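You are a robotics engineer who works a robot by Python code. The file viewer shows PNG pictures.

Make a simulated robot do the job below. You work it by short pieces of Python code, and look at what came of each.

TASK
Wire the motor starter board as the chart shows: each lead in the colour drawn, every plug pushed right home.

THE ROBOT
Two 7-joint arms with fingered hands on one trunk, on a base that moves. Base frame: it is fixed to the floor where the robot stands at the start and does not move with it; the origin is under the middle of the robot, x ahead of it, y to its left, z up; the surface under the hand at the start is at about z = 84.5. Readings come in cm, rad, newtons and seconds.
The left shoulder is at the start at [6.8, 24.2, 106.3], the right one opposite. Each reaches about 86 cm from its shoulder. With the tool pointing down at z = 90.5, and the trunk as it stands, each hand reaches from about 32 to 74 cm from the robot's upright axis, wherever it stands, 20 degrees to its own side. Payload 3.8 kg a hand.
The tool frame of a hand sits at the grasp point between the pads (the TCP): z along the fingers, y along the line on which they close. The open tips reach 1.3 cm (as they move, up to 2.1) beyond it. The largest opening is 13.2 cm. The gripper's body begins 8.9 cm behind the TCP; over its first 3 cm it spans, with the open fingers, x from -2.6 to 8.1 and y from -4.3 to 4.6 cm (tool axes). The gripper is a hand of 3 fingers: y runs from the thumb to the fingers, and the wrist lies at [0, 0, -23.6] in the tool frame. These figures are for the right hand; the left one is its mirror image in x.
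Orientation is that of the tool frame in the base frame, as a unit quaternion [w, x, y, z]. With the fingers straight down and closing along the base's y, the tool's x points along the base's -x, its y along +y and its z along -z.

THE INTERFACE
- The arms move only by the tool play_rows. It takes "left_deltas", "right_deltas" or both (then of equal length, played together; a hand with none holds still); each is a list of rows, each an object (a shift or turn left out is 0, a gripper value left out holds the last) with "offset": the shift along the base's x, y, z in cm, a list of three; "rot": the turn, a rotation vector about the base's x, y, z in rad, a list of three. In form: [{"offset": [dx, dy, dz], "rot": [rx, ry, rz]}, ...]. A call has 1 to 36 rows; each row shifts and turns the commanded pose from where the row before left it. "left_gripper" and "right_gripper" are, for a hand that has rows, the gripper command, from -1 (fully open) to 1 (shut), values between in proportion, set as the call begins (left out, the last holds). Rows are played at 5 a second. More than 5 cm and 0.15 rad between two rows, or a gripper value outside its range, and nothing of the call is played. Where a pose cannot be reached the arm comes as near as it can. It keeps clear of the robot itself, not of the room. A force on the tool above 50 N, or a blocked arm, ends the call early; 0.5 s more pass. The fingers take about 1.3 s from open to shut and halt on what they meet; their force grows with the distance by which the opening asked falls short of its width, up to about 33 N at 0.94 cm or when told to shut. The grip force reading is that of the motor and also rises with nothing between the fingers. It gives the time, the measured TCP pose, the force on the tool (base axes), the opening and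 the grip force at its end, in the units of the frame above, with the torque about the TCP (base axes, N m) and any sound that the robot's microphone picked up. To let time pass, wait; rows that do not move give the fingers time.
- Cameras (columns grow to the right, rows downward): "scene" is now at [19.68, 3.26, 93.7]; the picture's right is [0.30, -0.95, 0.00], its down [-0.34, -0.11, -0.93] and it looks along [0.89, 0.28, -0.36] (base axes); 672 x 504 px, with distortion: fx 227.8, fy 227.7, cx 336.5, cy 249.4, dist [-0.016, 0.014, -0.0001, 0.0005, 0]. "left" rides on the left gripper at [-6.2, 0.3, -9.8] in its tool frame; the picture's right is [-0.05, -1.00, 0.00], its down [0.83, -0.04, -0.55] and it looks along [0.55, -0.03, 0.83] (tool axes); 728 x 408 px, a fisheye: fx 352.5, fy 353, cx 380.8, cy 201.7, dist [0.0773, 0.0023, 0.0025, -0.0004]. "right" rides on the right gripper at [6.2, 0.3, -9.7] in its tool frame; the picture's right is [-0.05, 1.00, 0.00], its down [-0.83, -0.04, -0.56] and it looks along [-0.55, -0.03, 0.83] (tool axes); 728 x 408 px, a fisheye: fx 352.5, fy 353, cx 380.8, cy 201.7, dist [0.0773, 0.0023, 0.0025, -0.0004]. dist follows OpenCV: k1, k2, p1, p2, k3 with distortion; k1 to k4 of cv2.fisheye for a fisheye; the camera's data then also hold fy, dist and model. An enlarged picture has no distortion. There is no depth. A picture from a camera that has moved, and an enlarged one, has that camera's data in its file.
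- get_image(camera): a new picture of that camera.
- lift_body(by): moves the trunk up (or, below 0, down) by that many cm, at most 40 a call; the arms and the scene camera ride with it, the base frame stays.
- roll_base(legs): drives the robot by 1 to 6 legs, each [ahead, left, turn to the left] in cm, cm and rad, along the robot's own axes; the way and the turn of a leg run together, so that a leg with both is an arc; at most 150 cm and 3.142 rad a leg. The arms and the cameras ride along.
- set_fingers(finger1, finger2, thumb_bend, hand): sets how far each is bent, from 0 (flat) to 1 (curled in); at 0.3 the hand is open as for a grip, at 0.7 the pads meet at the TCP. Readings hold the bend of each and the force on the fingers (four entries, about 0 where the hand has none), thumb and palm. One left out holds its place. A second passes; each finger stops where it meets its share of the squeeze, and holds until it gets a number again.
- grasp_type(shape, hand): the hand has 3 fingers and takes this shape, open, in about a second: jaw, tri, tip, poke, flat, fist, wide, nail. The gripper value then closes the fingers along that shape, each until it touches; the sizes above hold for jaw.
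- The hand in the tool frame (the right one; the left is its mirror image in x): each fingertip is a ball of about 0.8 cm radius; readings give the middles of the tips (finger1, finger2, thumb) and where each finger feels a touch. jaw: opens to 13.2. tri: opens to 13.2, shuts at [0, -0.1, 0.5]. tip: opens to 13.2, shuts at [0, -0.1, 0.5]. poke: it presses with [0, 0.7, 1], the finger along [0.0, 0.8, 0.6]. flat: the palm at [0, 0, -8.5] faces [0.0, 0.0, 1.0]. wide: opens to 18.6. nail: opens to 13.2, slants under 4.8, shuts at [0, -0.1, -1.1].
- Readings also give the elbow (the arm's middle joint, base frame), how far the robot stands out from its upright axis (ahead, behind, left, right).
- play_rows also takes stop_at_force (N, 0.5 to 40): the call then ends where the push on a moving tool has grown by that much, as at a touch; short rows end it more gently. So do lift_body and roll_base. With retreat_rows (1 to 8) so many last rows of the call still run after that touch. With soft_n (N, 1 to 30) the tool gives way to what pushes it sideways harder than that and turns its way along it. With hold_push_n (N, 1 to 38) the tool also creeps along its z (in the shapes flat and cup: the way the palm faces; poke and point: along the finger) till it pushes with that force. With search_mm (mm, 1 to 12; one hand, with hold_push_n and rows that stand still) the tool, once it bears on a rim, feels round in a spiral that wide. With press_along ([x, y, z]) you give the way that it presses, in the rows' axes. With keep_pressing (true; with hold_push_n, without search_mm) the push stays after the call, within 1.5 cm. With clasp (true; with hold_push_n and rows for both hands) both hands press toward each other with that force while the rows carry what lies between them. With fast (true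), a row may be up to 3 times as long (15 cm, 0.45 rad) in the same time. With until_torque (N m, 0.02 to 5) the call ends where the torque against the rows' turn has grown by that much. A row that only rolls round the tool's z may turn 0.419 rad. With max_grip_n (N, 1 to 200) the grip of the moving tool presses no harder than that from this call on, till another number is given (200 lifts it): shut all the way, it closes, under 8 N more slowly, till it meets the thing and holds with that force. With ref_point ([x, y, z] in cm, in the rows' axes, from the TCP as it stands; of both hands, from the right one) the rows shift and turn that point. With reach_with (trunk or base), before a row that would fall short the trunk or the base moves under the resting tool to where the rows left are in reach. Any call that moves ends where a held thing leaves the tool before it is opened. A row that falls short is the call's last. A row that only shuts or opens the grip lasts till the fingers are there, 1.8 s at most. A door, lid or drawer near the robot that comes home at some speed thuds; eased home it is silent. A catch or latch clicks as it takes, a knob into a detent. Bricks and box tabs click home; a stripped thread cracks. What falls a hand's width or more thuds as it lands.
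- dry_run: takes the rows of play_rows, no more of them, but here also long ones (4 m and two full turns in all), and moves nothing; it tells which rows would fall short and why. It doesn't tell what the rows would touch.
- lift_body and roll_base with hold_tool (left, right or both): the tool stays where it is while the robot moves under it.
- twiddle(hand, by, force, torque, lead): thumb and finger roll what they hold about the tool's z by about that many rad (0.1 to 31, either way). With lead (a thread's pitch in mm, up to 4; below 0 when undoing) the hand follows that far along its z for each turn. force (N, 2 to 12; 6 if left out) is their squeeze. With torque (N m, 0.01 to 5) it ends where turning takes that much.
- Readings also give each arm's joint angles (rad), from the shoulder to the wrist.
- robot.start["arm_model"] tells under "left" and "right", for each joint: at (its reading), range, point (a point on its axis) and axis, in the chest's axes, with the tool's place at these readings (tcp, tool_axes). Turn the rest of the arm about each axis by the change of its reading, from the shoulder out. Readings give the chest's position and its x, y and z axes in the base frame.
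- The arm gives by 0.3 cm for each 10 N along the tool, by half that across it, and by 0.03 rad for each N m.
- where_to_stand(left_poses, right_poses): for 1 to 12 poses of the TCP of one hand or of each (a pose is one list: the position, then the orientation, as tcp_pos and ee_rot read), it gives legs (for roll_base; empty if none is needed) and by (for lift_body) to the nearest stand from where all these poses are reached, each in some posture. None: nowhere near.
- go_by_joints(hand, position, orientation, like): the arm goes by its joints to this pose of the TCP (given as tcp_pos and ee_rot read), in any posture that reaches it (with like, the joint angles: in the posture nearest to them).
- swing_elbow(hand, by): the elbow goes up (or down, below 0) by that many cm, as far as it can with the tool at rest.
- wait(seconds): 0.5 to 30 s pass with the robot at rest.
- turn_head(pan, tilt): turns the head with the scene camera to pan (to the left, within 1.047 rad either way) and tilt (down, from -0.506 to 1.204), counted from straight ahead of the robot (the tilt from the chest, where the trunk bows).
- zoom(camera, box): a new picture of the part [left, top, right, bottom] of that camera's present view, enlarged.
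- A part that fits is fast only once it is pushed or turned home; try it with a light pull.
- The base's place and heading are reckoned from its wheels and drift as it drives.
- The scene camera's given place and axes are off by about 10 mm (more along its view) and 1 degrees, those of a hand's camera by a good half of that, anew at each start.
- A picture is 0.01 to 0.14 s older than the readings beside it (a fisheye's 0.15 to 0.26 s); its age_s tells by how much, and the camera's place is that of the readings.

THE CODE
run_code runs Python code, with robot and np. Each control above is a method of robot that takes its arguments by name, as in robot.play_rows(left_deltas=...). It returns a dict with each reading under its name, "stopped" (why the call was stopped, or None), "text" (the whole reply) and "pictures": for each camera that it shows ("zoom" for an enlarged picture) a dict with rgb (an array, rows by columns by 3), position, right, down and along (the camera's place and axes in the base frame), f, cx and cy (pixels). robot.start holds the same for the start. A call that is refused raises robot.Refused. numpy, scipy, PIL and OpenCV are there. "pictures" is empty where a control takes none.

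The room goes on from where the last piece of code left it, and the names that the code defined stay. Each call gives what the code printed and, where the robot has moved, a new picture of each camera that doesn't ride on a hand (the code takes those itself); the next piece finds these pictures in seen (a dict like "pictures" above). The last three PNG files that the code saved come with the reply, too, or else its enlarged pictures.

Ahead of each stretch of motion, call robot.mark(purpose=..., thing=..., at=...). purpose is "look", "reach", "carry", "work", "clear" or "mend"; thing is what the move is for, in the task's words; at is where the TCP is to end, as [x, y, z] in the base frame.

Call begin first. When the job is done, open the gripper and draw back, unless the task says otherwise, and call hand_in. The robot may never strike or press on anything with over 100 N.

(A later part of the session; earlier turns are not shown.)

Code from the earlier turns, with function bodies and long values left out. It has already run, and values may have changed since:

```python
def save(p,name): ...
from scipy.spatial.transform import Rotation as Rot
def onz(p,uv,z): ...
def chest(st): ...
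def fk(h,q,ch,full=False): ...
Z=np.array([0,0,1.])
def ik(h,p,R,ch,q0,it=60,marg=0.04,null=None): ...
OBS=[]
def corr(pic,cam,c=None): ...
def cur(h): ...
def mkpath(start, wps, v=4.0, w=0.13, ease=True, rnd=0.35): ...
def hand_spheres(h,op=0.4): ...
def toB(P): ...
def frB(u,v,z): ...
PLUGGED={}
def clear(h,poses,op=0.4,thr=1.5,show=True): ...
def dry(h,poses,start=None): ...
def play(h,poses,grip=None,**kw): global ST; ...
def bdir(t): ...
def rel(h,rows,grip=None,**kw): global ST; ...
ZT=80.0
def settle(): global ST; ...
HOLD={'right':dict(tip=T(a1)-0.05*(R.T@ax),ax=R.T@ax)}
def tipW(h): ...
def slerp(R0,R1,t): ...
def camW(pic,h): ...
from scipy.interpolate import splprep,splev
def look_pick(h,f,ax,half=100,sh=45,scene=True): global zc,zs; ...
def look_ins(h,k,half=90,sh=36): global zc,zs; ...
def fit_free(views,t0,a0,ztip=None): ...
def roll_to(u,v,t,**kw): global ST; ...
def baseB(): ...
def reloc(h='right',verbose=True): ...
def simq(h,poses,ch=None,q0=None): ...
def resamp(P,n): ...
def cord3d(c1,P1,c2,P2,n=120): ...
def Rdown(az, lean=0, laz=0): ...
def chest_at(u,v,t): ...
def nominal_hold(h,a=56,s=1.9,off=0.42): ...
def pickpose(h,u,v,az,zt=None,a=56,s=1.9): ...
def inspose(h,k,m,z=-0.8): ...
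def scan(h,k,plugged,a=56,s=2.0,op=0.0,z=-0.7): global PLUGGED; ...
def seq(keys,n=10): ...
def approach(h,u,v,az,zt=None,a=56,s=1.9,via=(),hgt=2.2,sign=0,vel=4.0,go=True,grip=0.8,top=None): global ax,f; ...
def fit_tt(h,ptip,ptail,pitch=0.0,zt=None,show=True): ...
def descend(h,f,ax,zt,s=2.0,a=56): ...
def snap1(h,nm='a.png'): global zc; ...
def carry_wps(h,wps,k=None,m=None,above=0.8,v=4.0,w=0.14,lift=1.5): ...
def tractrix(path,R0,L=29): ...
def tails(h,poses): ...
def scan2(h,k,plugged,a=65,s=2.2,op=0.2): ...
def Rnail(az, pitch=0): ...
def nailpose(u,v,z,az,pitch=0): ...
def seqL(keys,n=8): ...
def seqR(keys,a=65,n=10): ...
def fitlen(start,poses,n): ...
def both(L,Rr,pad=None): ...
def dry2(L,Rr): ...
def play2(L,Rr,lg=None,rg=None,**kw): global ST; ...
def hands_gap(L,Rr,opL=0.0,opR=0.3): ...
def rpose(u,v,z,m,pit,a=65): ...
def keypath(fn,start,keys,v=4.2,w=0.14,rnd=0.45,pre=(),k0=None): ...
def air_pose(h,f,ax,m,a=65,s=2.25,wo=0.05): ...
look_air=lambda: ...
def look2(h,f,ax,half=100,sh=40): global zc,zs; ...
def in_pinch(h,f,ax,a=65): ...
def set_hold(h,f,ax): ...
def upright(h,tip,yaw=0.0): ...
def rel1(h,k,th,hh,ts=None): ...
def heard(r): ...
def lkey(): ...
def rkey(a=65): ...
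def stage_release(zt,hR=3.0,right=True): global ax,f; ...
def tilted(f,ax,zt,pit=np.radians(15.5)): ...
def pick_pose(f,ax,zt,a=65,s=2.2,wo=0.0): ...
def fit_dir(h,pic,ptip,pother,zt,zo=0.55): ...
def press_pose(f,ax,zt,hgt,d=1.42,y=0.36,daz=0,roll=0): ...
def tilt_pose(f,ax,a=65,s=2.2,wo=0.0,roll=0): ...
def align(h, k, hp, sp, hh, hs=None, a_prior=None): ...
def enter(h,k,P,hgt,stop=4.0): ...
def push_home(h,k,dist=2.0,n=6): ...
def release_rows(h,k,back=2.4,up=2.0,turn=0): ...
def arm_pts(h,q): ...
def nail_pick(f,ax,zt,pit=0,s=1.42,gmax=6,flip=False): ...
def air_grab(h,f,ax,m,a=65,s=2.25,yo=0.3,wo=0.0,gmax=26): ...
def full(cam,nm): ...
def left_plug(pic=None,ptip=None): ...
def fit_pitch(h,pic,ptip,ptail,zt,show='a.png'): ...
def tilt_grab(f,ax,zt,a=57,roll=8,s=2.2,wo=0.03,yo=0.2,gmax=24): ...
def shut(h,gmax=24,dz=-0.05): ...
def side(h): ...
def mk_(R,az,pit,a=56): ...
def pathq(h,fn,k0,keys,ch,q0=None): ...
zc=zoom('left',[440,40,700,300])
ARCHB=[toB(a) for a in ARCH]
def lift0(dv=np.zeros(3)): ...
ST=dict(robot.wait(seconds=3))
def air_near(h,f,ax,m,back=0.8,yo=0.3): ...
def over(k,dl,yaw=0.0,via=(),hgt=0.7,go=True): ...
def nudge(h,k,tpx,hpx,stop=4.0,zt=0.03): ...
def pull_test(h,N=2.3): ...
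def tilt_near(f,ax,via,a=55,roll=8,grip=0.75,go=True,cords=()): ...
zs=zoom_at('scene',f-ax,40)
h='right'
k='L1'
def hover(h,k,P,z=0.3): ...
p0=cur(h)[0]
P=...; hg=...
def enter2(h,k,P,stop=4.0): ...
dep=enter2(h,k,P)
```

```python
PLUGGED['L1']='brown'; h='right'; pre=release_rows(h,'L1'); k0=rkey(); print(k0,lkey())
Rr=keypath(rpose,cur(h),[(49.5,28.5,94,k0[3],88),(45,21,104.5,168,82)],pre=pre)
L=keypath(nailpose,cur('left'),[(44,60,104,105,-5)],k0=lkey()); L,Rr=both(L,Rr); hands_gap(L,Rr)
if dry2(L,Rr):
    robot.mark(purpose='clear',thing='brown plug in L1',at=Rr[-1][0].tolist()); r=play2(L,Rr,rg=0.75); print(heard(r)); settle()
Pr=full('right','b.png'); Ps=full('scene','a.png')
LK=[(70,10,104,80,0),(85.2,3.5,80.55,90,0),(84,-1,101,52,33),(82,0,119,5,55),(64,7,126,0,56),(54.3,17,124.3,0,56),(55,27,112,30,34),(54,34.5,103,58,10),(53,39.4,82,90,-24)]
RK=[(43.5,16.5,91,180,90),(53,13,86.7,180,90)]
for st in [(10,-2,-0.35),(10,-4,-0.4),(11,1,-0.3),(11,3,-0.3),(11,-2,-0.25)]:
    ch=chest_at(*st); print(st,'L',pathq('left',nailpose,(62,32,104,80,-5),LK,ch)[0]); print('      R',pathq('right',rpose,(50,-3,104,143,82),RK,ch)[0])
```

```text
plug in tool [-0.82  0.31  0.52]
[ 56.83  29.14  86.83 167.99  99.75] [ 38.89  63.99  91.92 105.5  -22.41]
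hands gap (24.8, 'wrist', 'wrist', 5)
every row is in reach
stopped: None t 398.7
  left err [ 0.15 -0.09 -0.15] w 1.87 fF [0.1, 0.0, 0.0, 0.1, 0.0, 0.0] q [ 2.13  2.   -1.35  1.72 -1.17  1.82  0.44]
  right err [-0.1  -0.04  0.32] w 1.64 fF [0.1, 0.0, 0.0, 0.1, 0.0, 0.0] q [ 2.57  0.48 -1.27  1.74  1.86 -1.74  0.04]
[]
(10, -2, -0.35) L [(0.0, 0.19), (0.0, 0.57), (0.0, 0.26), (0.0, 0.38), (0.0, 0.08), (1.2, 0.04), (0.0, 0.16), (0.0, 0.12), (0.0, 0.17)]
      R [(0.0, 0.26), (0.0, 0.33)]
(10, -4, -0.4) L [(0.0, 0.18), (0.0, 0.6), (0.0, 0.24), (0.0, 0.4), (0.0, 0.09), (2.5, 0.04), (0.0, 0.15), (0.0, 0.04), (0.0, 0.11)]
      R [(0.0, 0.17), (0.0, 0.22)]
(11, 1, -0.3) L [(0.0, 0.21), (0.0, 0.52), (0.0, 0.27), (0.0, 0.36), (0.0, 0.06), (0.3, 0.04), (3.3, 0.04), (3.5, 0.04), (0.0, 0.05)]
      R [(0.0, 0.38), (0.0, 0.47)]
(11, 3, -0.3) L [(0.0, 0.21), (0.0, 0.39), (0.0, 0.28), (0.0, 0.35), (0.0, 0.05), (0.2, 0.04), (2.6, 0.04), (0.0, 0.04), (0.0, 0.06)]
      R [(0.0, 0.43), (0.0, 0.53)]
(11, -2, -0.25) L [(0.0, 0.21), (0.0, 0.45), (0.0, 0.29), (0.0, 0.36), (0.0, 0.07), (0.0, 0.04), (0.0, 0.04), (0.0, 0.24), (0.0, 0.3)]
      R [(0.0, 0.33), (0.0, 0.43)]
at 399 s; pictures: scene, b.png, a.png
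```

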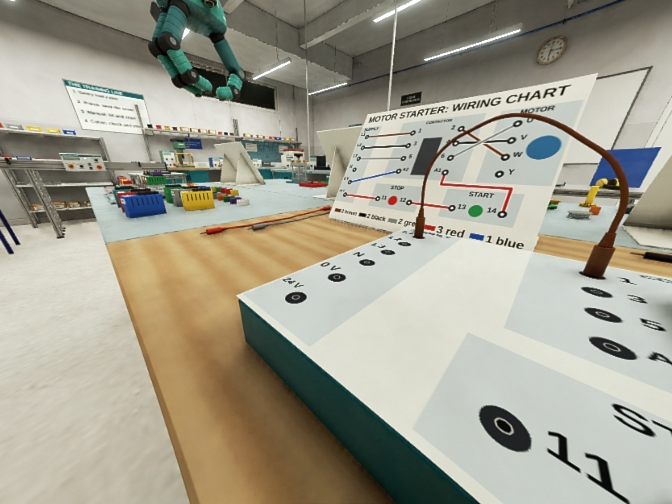

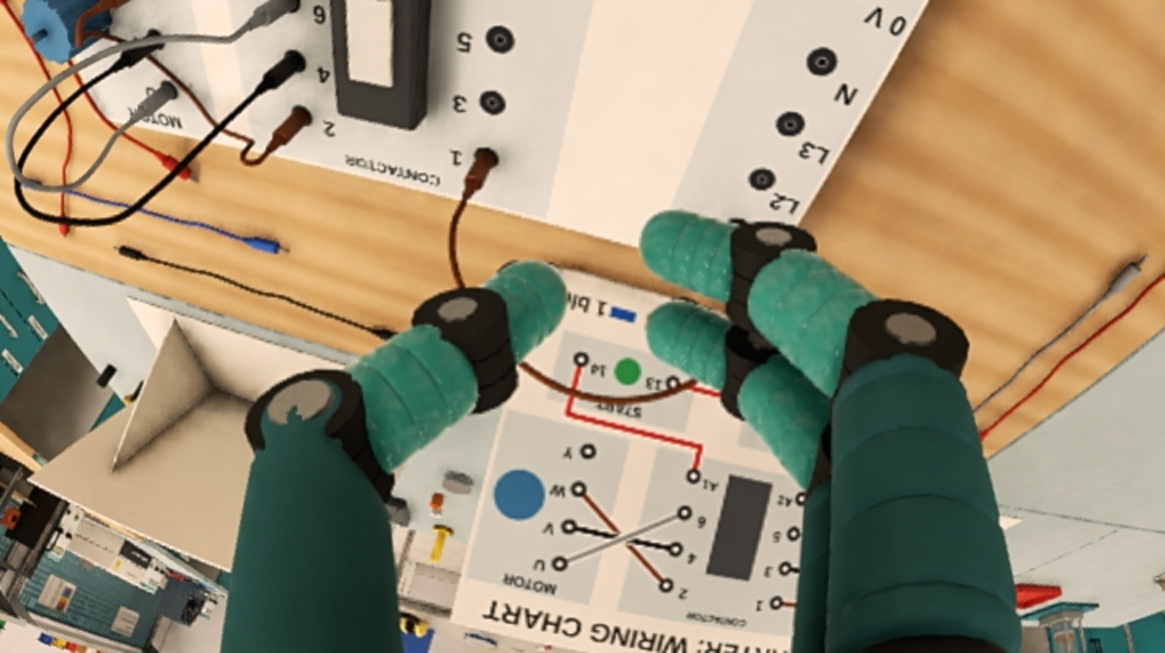

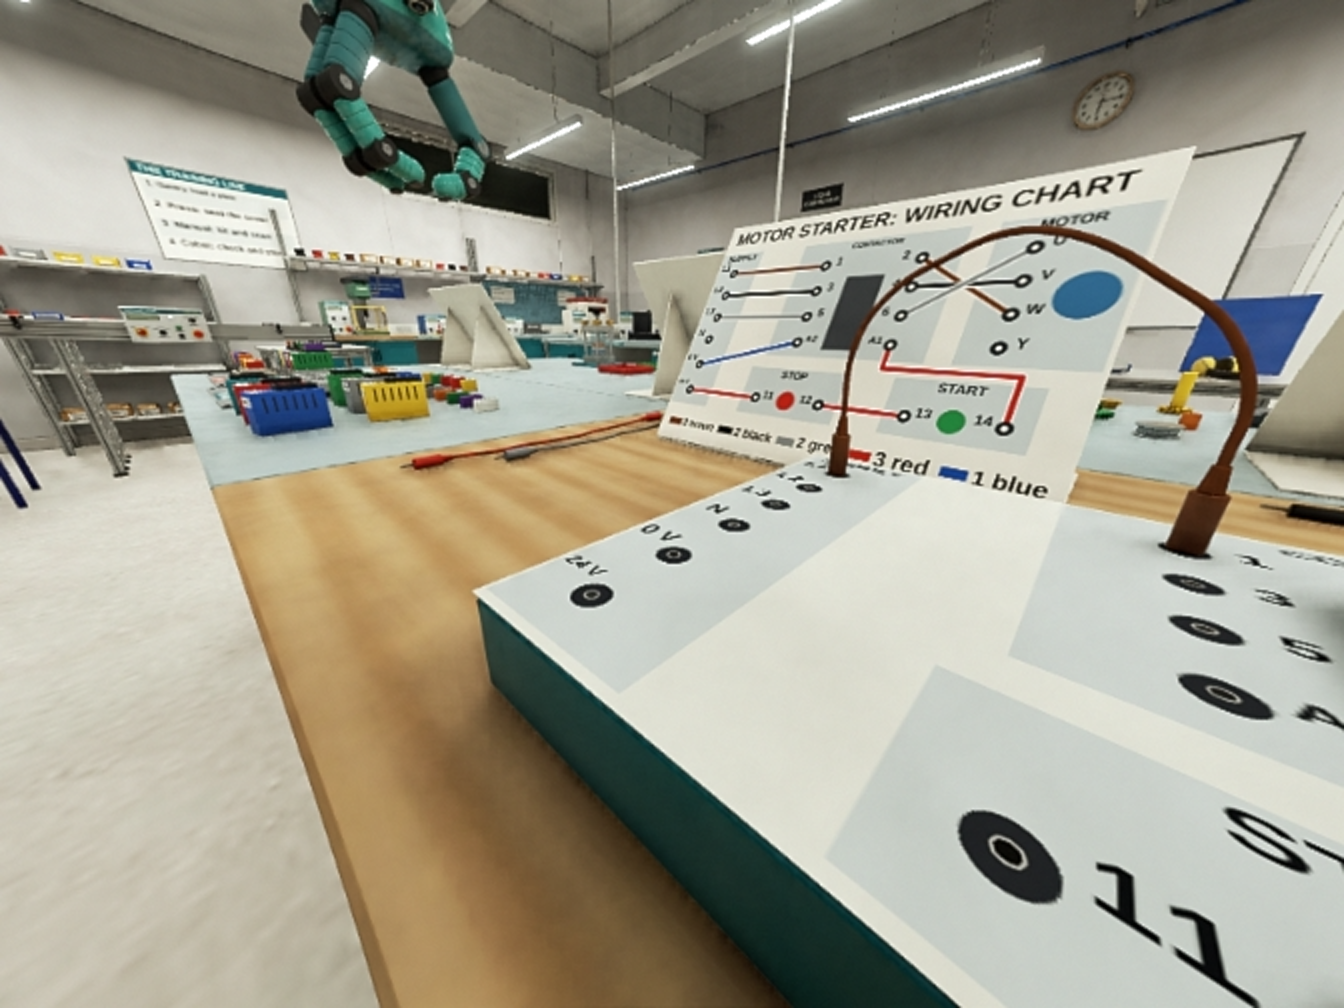

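```python
ARCHB.append(np.array([(57,13,88.5),(57,13,93),(57,16.5,98),(57,21.5,100),(57,26.5,98),(57,29.5,93),(57,29.5,88.5)]))
def arches(): return [np.array([frB(*x) for x in a]) for a in ARCHB]
def arch_pts(): return np.vstack([np.array(splev(np.linspace(0,1,40),splprep(a.T,s=0,k=3)[0])).T for a in arches()])
def arch_clear(h,poses,op=0.4,ch=None,q0=None):
    D=arch_pts(); C,r_,nm=hand_spheres(h,op); best=(99,); ba=(99,); q=np.array(ST[h+'_joint angles']) if q0 is None else q0; ch=ch or chest(ST)
    for i,(p,R) in enumerate(poses):
        d=np.linalg.norm((p+C@R.T)[:,None]-D[None],axis=2)-r_[:,None]; a,b=np.unravel_index(d.argmin(),d.shape)
        if d[a,b]<best[0]: best=(round(float(d[a,b]),1),nm[a],i,'arch%d'%(b//40))
        q,e=ik(h,p,R,ch,q); P=fk(h,q,ch,True)[2]; A=np.array([P[3]+(P[5]-P[3])*t for t in np.linspace(0,1,8)]+[P[1]+(P[3]-P[1])*t for t in np.linspace(0,1,6)]); d=np.linalg.norm(A[:,None]-D[None],axis=2)-5.5
        if d.min()<ba[0]: ba=(round(float(d.min()),1),i,'arch%d'%(np.unravel_index(d.argmin(),d.shape)[1]//40))
    print(h,'arch hand',best,'arm',ba)
robot.mark(purpose='reach',thing='black lead for L2-3',at=frB(85.2,3.0,84).tolist())
roll_to(10,-2,-0.35); settle(); reloc('right'); print(baseB(),lkey(),rkey())
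h='left'
poses=keypath(nailpose,cur(h),[(68,14,103,80,0),(78,5,95,85,0),(85.1,3.0,87.5,90,0),(85.15,3.0,83.5,90,0)],k0=lkey())
clear(h,poses,0.7,thr=3); arch_clear(h,poses+[nailpose(85.15,3.5,80.5,90,0)]); print(dry(h,poses+[nailpose(85.15,3.5,80.3,90,0)])[:200], simq(h,poses))
```

```text
roll None 401.2 baseB [10.18 -1.62 -0.35]
scene {'Y': [-0.12, 0.08], 'A1': [-0.15, 0.06], 'A2': [-0.18, 0.06], '5': [-0.17, 0.08], '3': [-0.15, 0.09], 'L3': [-0.21, 0.08], 'N': [-0.21, 0.07], '0V': [-0.22, 0.07], '11': [-0.18, 0.05], '12': [-0.15, 0.05]}
right {'3': [-0.11, 0.06]}
SC 1.0 ZB 84.498 +- 0.04 BP [0.534, -0.23, 0.295] {'left': [0.548, -0.415, -1.11, 0.006, -0.002, 0.005], 'right': [0.136, 0.164, -0.397, 0.002, -0.002, -0.011], 'scene': [0.186, -0.643, 1.533, 0.0, -0.01, -0.012]}
rms [0.8, 0.6, 0.7, 0.6, 0.2, 0.3, 0.4, 0.2, 0.4, 0.4, 0.5, 0.3, 0.3, 0.8, 0.3, 0.1]
[10.26 -1.65 -0.36] [ 64.64  29.4  103.86  79.54  -5.35] [ 48.73  -6.09 104.68 142.42  82.25]
clear {'table': (1.7, 'f1', 12)}
left arch hand (6.4, 'f2', 1, 'arch2') arm (2.5, 13, 'arch2')
every row is in reach
left fingertips at the last pose, as now bent (base frame): [[78.9, 28.6, 80.9], [79.6, 26.3, 80.8], [82.7, 28.5, 81.0]] (array([ 1.92,  0.87, -1.45,  0.7 , -1.41,  1.48,  0.6 ]), np.float64(0.02), np.float64(0.2))
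at 402 s; pictures: scene
```

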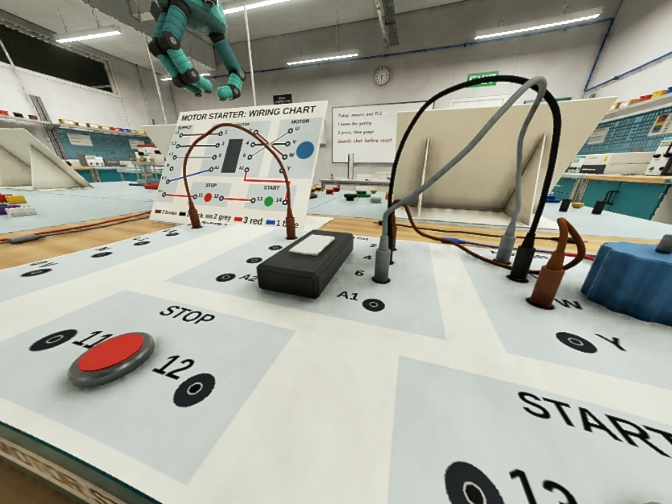

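```python
play(h,poses,grip=0.7); settle()
f=frB(85.19,4.9,ZT+.55); ax=bdir(np.radians(89.3)); look_pick(h,f,ax,110,scene=False); save(dict(rgb=(255*(zc['rgb']/255.)**0.7).astype(np.uint8)),'b.png')
```

```text
stopped: None t 404.7 err [0.22 0.13 0.07] 0.002 F [0.2, -0.7, 0.1] w 1.9 q [ 1.92  0.84 -1.42  0.65 -1.44  1.5   0.57] elbow [ 59.5   15.19 108.39]
hand px tip,rear,tail [387.69 207.   377.09 499.47 374.6  568.23]
at 405 s; pictures: scene, a.png, b.png
```

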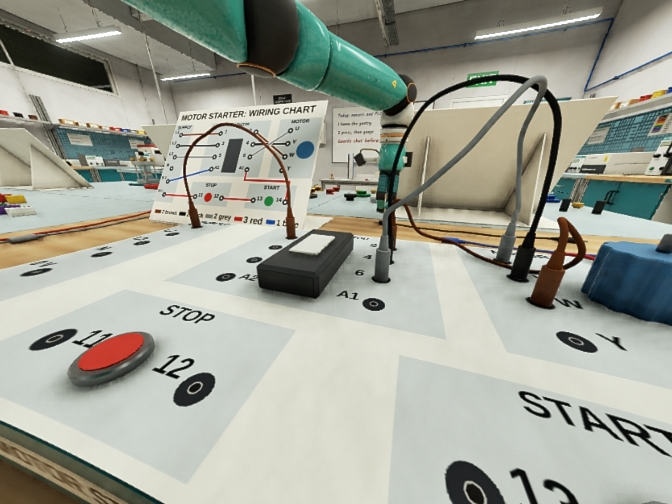

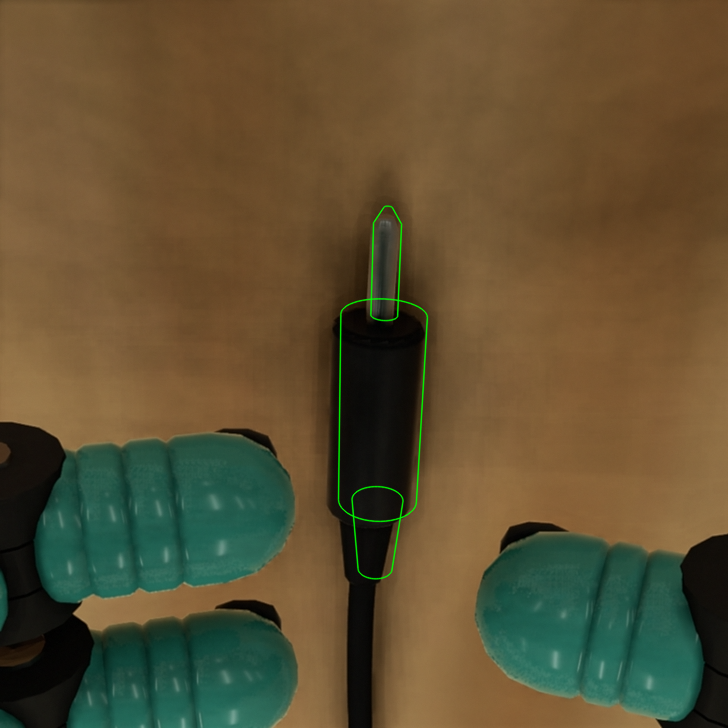

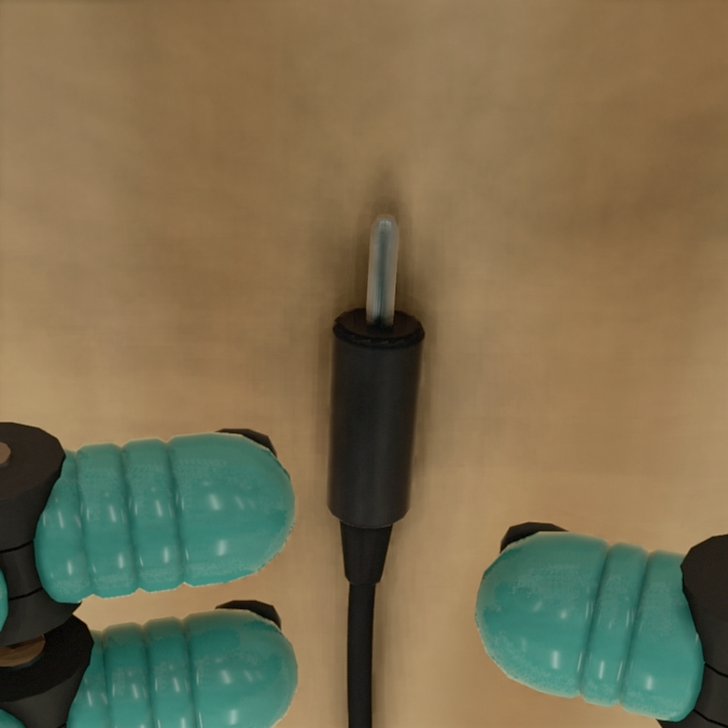

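```python
f,ax=fit_tt('left',(385,217),(363,575),show=False)
robot.mark(purpose='reach',thing='black lead for L2-3',at=(f-1.42*ax).tolist())
P=nail_pick(f,ax,ZT)
```

```text
len 5.37 (5.36) front [85.12  4.77 80.55] az 87.8
clear {'table': (-1.1, 'f1', 2)}
every row is in reach
stopped: None t 406.3 err [-0.05  0.09 -0.06] 0.004 F [0.1, 0.0, 0.4] w 1.9 q [ 1.87  0.86 -1.42  0.7  -1.44  1.45  0.56] elbow [ 59.57  16.5  106.89]
stopped: None t 407.1 posB [84.95  3.49 79.8 ] F [0.3, 0.1, 0.7] w 1.95 ff 0.1 fF [0.1, 0.0, 0.0, 0.0, 1.0, 0.0]
[0.83 0.89 0.99] [None, None, [-0.04, -1.89, -0.33]]
stopped: None t 408.2 posB [85.05  3.45 79.73] F [0.0, -1.3, 3.5] w 2.0 ff 0.0 fF [1.3, 0.4, 0.0, 0.1, 1.0, 0.1]
[0.76 0.82 0.92] [[-1.07, 1.67, -0.31], [1.16, 1.74, -0.32], [-0.03, -1.9, -0.3]]
stopped: None t 408.9 posB [84.98  3.35 79.73] F [-1.1, 0.3, 3.7] w 0.89 ff 3.7 fF [2.4, 2.1, 0.0, 0.0, 3.8, 0.0]
[0.83 0.8  0.85] [[-1.2, 1.11, -1.21], [1.22, 1.14, -1.18], [-0.02, -1.39, -1.25]] [2.5, 2.4, 0.0, 0.1, 3.3, 0.0]
at 409 s; pictures: scene, a.png
```

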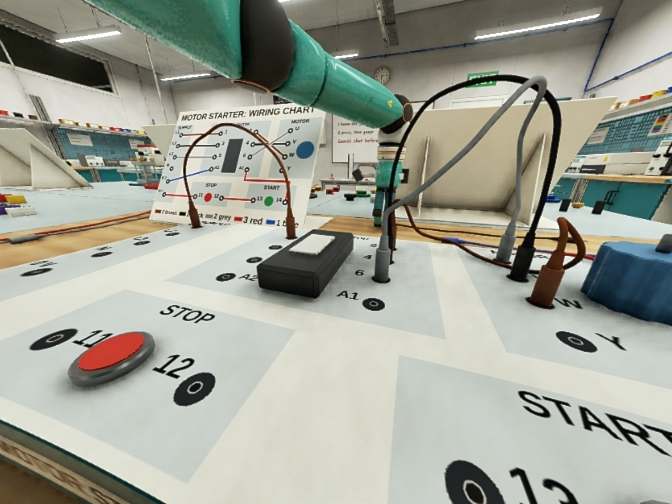

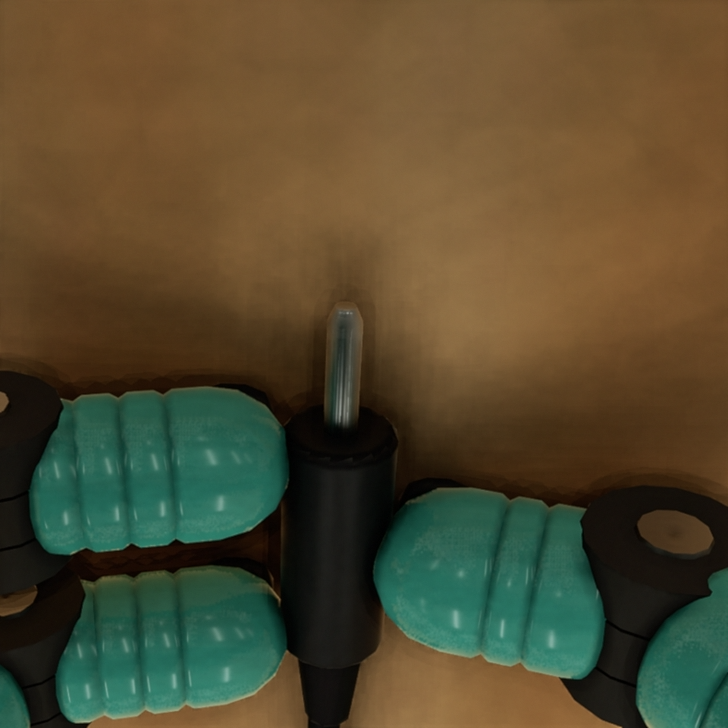

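```python
def timed(fn,k0,keys,vf,w=0.135,pre=(),start=None,endn=3):
    st=pre[-1] if pre else start; D=[st]+keypath(fn,st,keys,v=0.2,w=0.007,k0=k0); c=[0]
    for a,b in zip(D[:-1],D[1:]): c.append(c[-1]+max(np.linalg.norm(b[0]-a[0])/vf(toB(b[0])[0]),Rot.from_matrix(b[1]@a[1].T).magnitude()/w))
    c=np.array(c); tail=[0.8,0.6,0.45,0.3,0.2][-endn:] if endn>3 else [0.75,0.5,0.3][-endn:]; head=[] if pre else [0.55]; n=int(np.ceil(c[-1]-sum(tail)-sum(head))); s=np.array(head+[1.]*n+tail); ts=np.cumsum(s)/s.sum()*c[-1]
    return list(pre)+[D[min(len(D)-1,int(np.searchsorted(c,t-1e-9)))] for t in ts[:-1]]+[D[-1]]
pre=lift0(); k0=lkey()+[0,0,2.8,0,0]
vf=lambda P: float(np.interp(P[2],[108,113,118.5,123],[3.8,1.7,1.7,3.6]))
L=timed(nailpose,k0,[(85,-1,91,75,16),(85,-5,101,45,35),(85,-9,111,8,50),(85,-11,116,-8,55),(84.5,-11.5,120,-15,56),(74,-11.5,135,-22,56),(63,-11.5,139.5,-25,56)],vf,pre=pre,endn=5)
print(len(L)); hands_gap(L,[cur('right')]*len(L)); print(simq('left',L)); print(dry('left',L)[:300])
```

```text
32
hands gap (12.1, 'wrist', 'wrist', 23)
(array([ 2.93,  1.01, -1.35,  1.39, -1.6 ,  1.64, -0.64]), np.float64(0.03), np.float64(0.04))
every row is in reach
left fingertips at the last pose, as now bent (base frame): [[64.5, 8.2, 140.8], [63.2, 8.4, 138.8], [63.4, 5.8, 139.8]]
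at 409 s; pictures: scene
```

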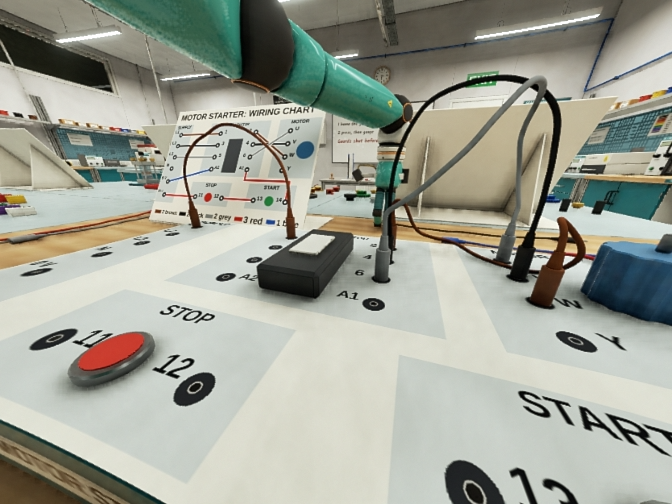

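```python
robot.mark(purpose='carry',thing='black lead for L2-3',at=L[-1][0].tolist())
r=play('left',L); print(ST['left_finger forces'],lkey()); Ps=full('scene','a.png')
```

```text
stopped: None t 416.3 err [-0.11  0.08  0.04] 0.004 F [0.1, 0.2, 0.3] w 0.9 q [ 2.85  1.   -1.22  1.4  -1.67  1.7  -0.65] elbow [ 47.98  19.34 133.68]
[1.9, 1.4, 0.1, 0.0, 3.5, 0.0] [ 62.92 -11.39 139.53 -25.03  56.22]
at 416 s; pictures: scene, a.png
```

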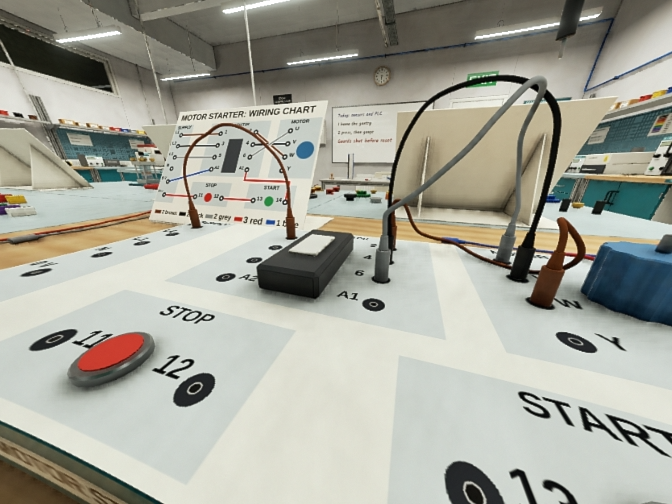

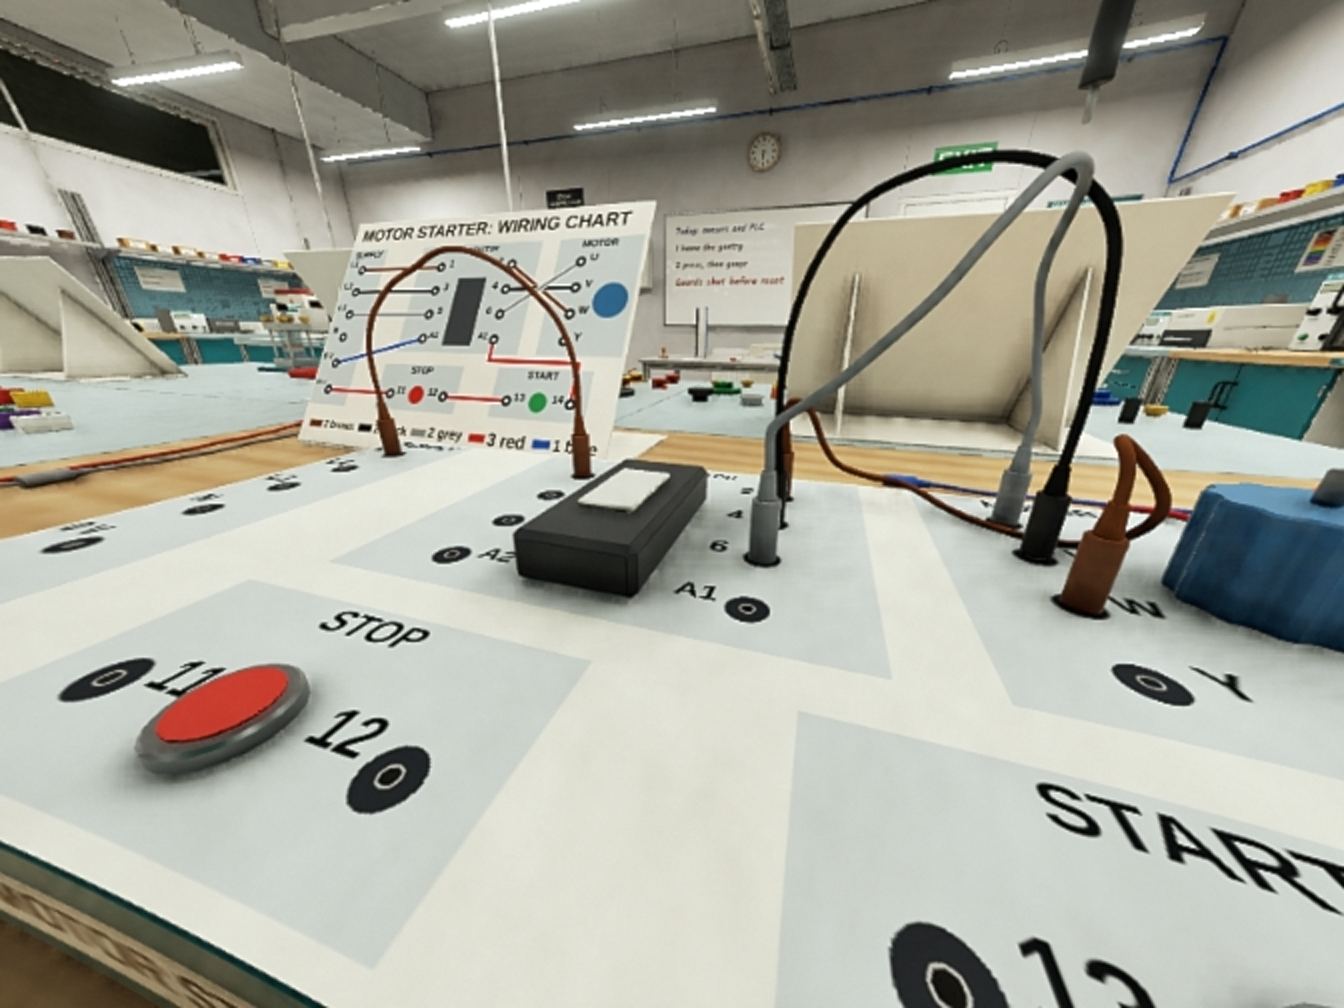

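```python
robot.mark(purpose='carry',thing='black lead for L2-3',at=frB(55.5,23,139).tolist())
roll_to(5,8.5,0.09); ST=dict(robot.wait(seconds=1.5)); reloc('right'); print(baseB(),lkey(),rkey())
L=timed(nailpose,lkey(),[(54.3,17,124,0,56)],lambda P:2.2,start=cur('left'),endn=5)
Rr=keypath(rpose,cur('right'),[(42.5,17,96,178,88),(43.5,16.5,91,180,90)],k0=rkey()); L,Rr=both(L,Rr,pad='right'); hands_gap(L,Rr); print(simq('left',L),simq('right',Rr)); ok=dry2(L,Rr); Ps=full('scene','a.png')
```

```text
roll None 418.2 baseB [5.08 8.84 0.07]
scene {'A2': [0.09, -0.24], '5': [0.09, -0.26], '3': [0.09, -0.28], 'L3': [0.22, -0.21], 'L2': [0.2, -0.25], 'N': [0.2, -0.2], '0V': [0.19, -0.19], '24V': [0.18, -0.16], '11': [0.1, -0.19]}
right {'A2': [0.25, -0.36], '5': [0.25, -0.38], '3': [0.23, -0.42], 'L3': [0.32, -0.39], 'N': [0.32, -0.37], '0V': [0.33, -0.33]}
SC 1.0 ZB 84.498 +- 0.04 BP [0.645, -0.337, 0.289] {'left': [0.549, -0.416, -1.113, 0.006, -0.002, 0.005], 'right': [0.135, 0.164, -0.401, 0.002, -0.002, -0.011], 'scene': [0.199, -0.644, 1.53, 0.0, -0.01, -0.012]}
rms [0.7, 0.6, 0.2, 0.3, 0.4, 0.2, 0.4, 0.4, 0.5, 0.3, 0.3, 0.8, 0.3, 0.1, 0.3, 0.4]
[4.93 9.04 0.08] [ 56.64  22.09 139.51  -0.55  56.22] [ 41.34  21.   104.77 167.28  82.27]
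hands gap (12.2, 'wrist', 'wrist', 10)
(array([ 2.69,  1.04, -1.27,  1.95, -1.74,  1.63, -0.16]), np.float64(0.03), np.float64(0.13)) (array([ 2.35,  0.57, -1.47,  2.14,  1.45, -1.55,  0.09]), np.float64(0.0), np.float64(0.31))
every row is in reach
at 422 s; pictures: scene, a.png
```

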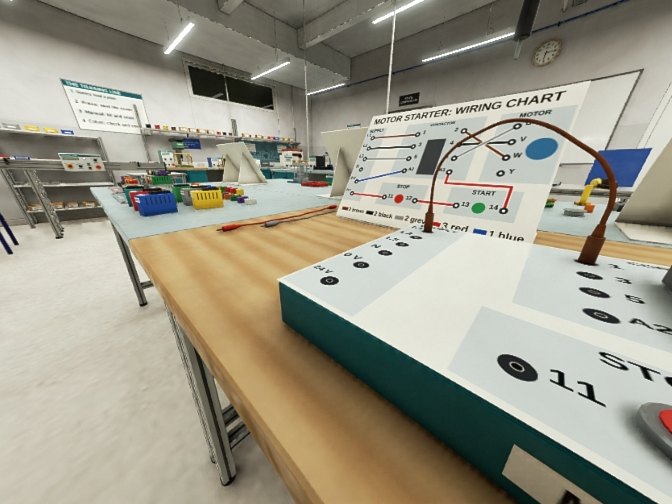

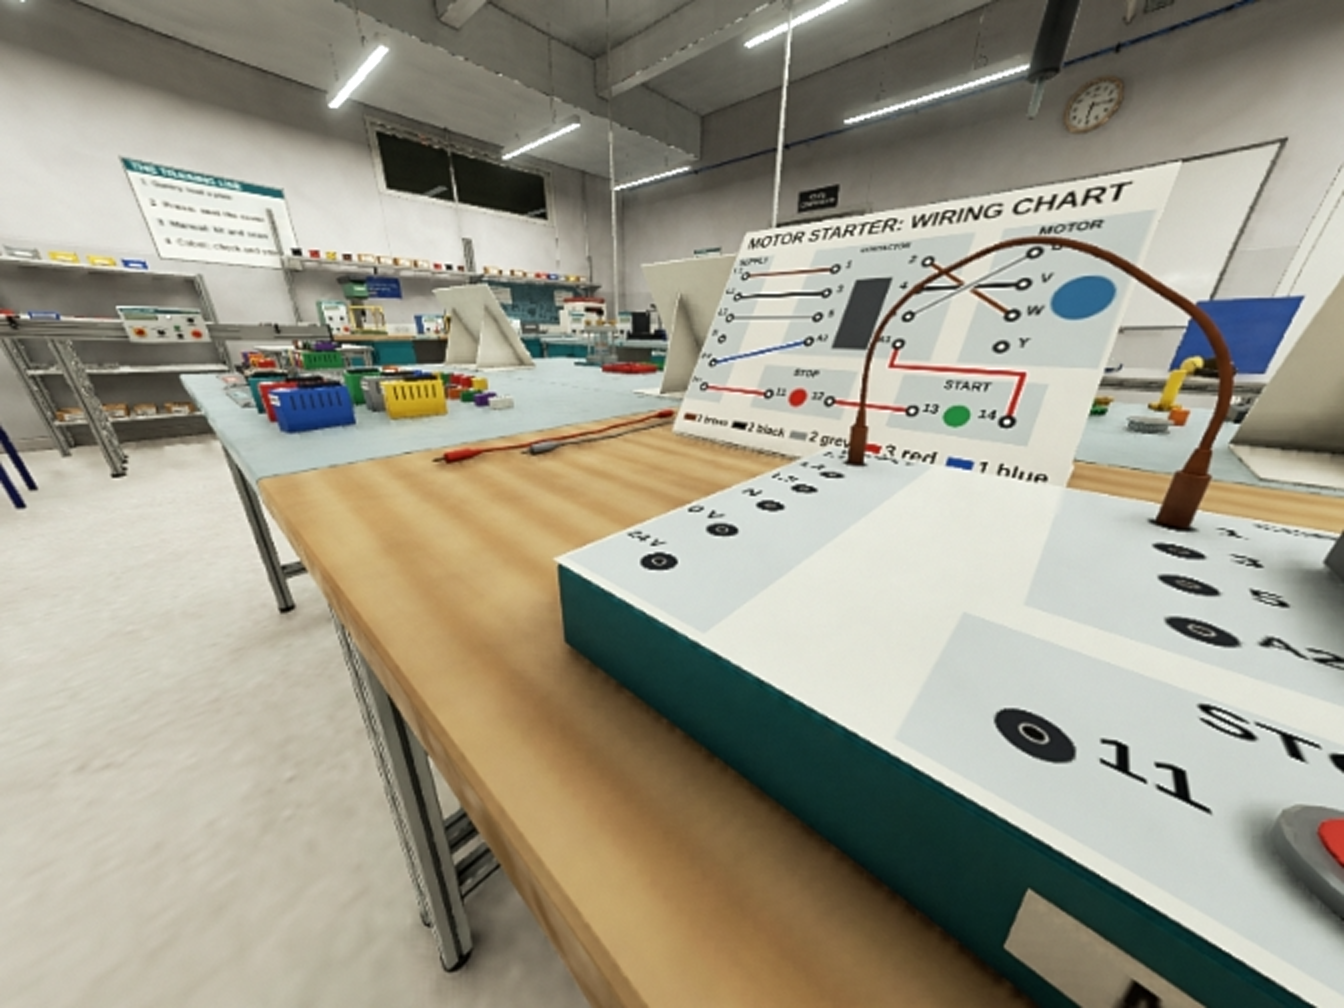

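```python
print('leg',toB(onz(corr(Ps,'scene'),[[455/2,965/2]],0)))
robot.mark(purpose='carry',thing='black lead for L2-3',at=L[-1][0].tolist())
r=play2(L,Rr,rg=0.72); ST=dict(robot.wait(seconds=2)); h='right'
f=frB(50.7,17,88.6); ax=-Z.copy(); look2(h,f,ax,100,45)
```

```text
leg [[31.16 69.8   0.  ]]
stopped: None t 424.6
  left err [-0.05  0.05  0.11] w 0.9 fF [2.0, 1.3, 0.0, 0.0, 3.4, 0.1] q [ 2.69  1.04 -1.26  1.95 -1.74  1.63 -0.16]
  right err [ 0.16  0.13 -0.09] w 1.85 fF [0.0, 0.1, 0.1, 0.0, 0.1, 0.1] q [ 2.35  0.56 -1.47  2.13  1.45 -1.56  0.09]
at 427 s; pictures: scene, a.png, b.png
```

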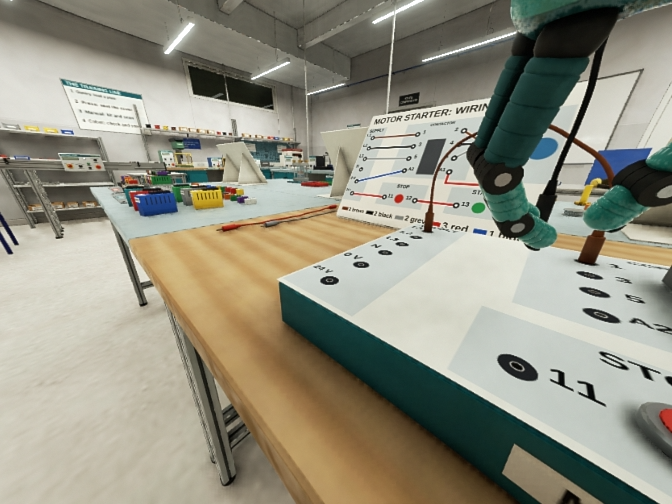

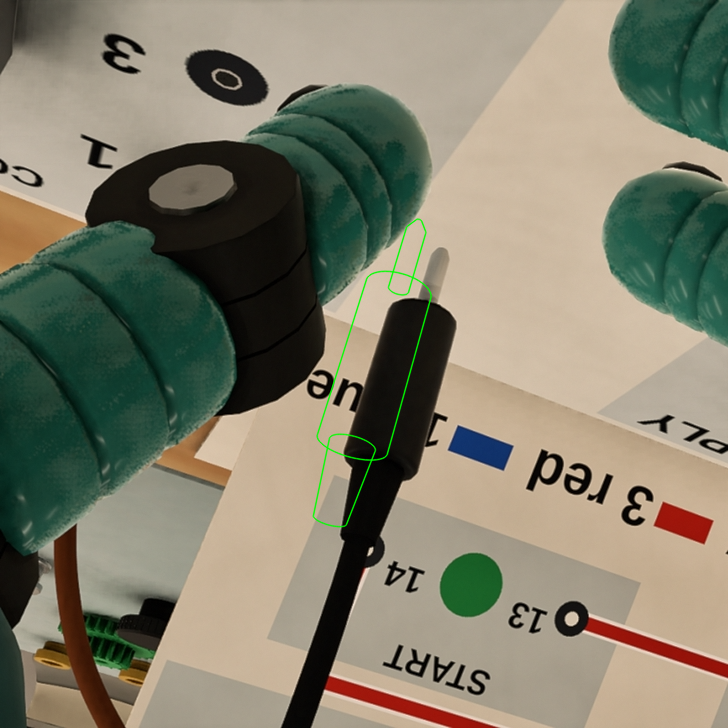

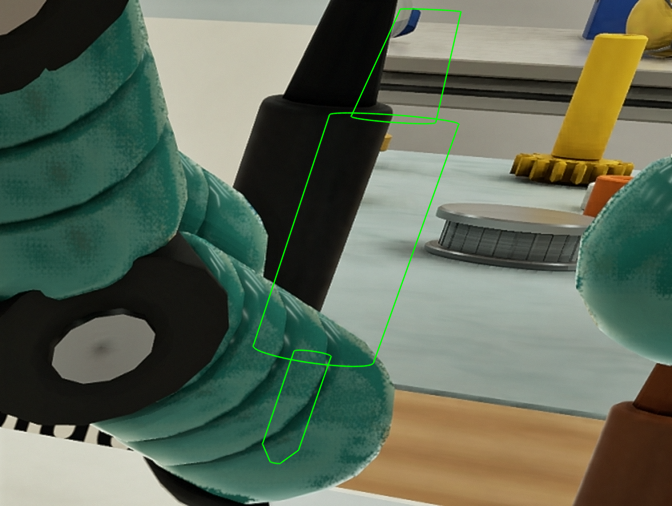

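```python
f,ax=fit_free([(camW(zc,h),{'tip':(441,250),'rear':(381,463),'tail':(358,538)},.03),(corr(zs,'scene'),{'rear':(327,102)},.05)],f+1.38*ax,ax)
look2(h,f,ax,100,70)
```

```text
tip [51.19 17.64 87.3 ] az 15.6 pitch 86.3 res [-0.   0.2  0.  -0.3  1.   0.8  0.1  0.9  1.3]
at 427 s; pictures: a.png, b.png
```

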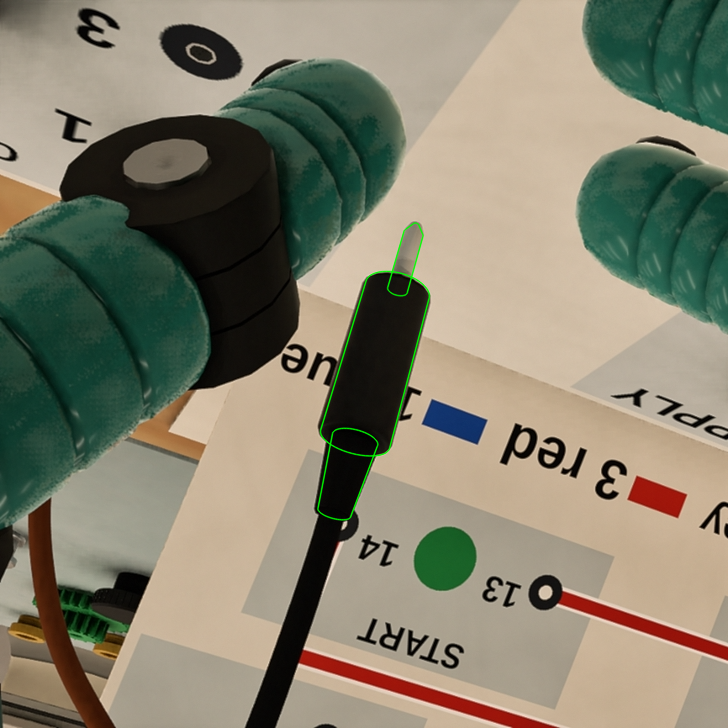

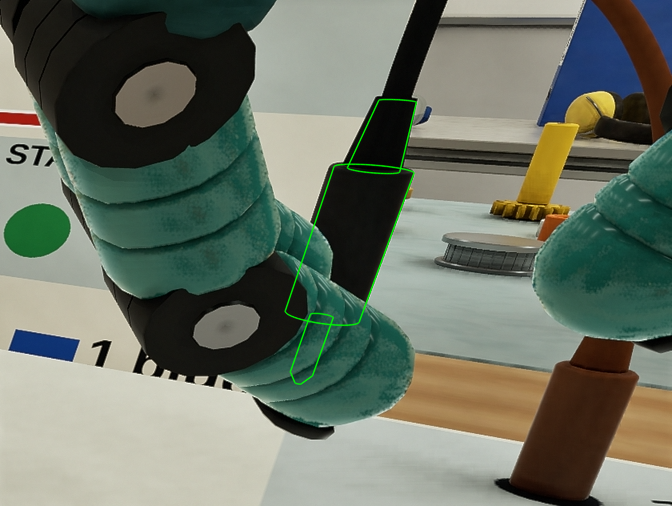

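```python
def air_near(h,f,ax,m,back=0.8,yo=0.3,sh=65):
    Pa=air_pose(h,f,ax,m); Pa=(Pa[0]-yo*Pa[1][:,1]+back*bdir(np.radians(m)),Pa[1]); poses=mkpath(cur(h),[Pa],v=2.5); clear(h,poses,0.4); t=dry(h,poses); print(t.split('\n')[0][:200])
    if t.startswith('every'): play(h,poses); settle(); look2(h,f,ax,100,sh)
robot.mark(purpose='reach',thing='hanging black plug',at=(f-2.25*ax).tolist())
air_near('right',f,ax,180)
```

```text
clear {}
every row is in reach
stopped: None t 427.7 err [-0.2  -0.13  0.07] 0.005 F [0.3, 0.5, 0.4] w 1.85 q [ 2.32  0.6  -1.52  2.    1.35 -1.5  -0.06] elbow [ 46.36 -12.56 118.88]
at 428 s; pictures: scene, a.png, b.png
```

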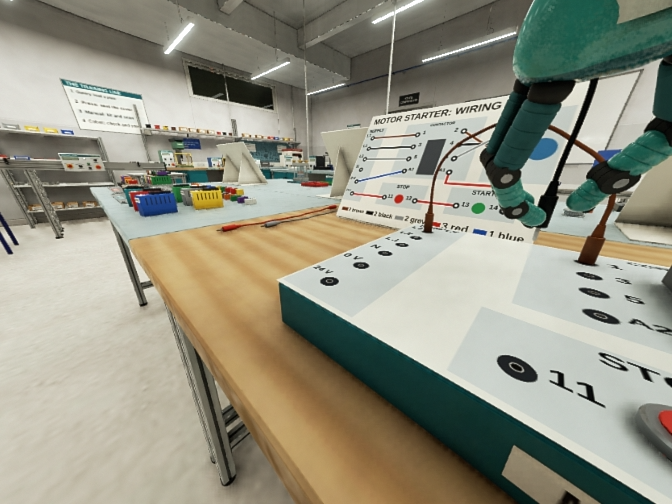

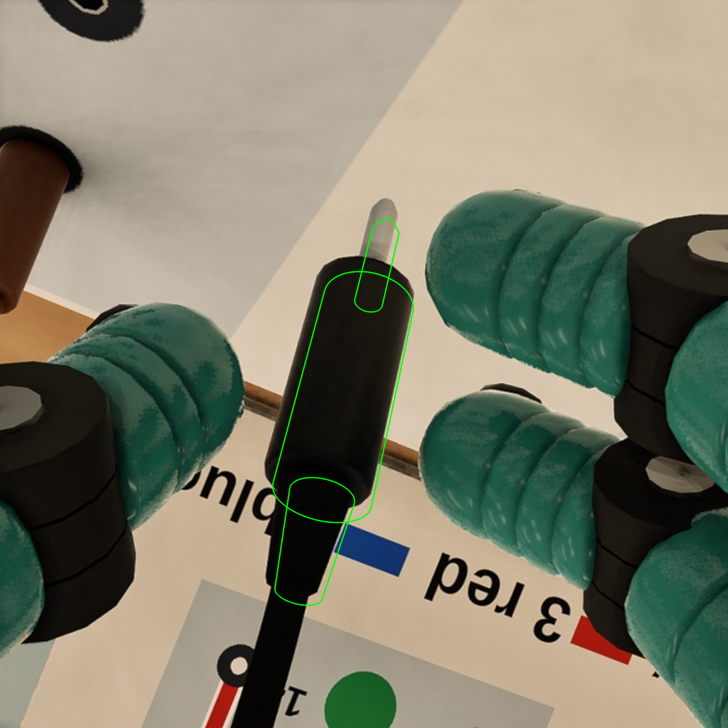

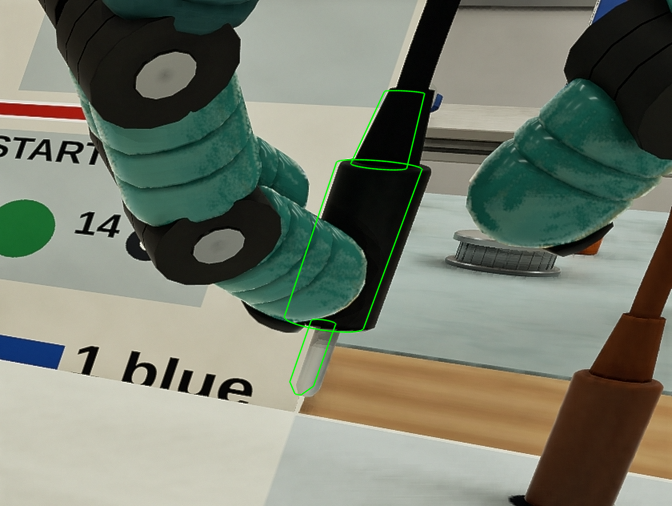

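```python
f,ax=fit_free([(camW(zc,h),{'tip':(386,201),'rear':(317,484),'tail':(291,583)},.03),(corr(zs,'scene'),{'tip':(308,396),'rear':(386,165),'tail':(412,90)},.04)],f+1.38*ax,ax)
air_grab(h,f,ax,180); look2(h,f,ax,100,65)
```

```text
tip [50.87 17.48 87.32] az 10.9 pitch 87.7 res [0.  0.2 0.7 0.6 0.8 1.2 1.3 0.  1.3 1.  0.4 0.7 0.8]
shift [ 0.76  0.17 -0.04]
stopped: None t 429.0 err [0.06 0.   0.16] 0.01 F [-0.3, -0.1, -0.1] w 1.85 q [ 2.32  0.61 -1.52  1.98  1.36 -1.49 -0.11] elbow [ 46.4  -12.8  118.79]
front in pinch (p,n,w) [2.47 0.28 0.22] axis [1.   0.   0.01]
stopped: None t 430.1 posB [50.25 16.89 91.33] F [0.4, 0.2, 0.3] w 0.51 ff 9.0 fF [0.0, 0.1, 0.0, 0.1, 0.2, 0.1]
[[1.2, 0.01, 0.29], [-1.21, 1.08, 0.51], [0.02, -1.02, 0.22]] span 2.45 [0.1, 4.6, 0.1, 0.0, 5.2, 0.0]
at 431 s; pictures: scene, a.png, b.png
```

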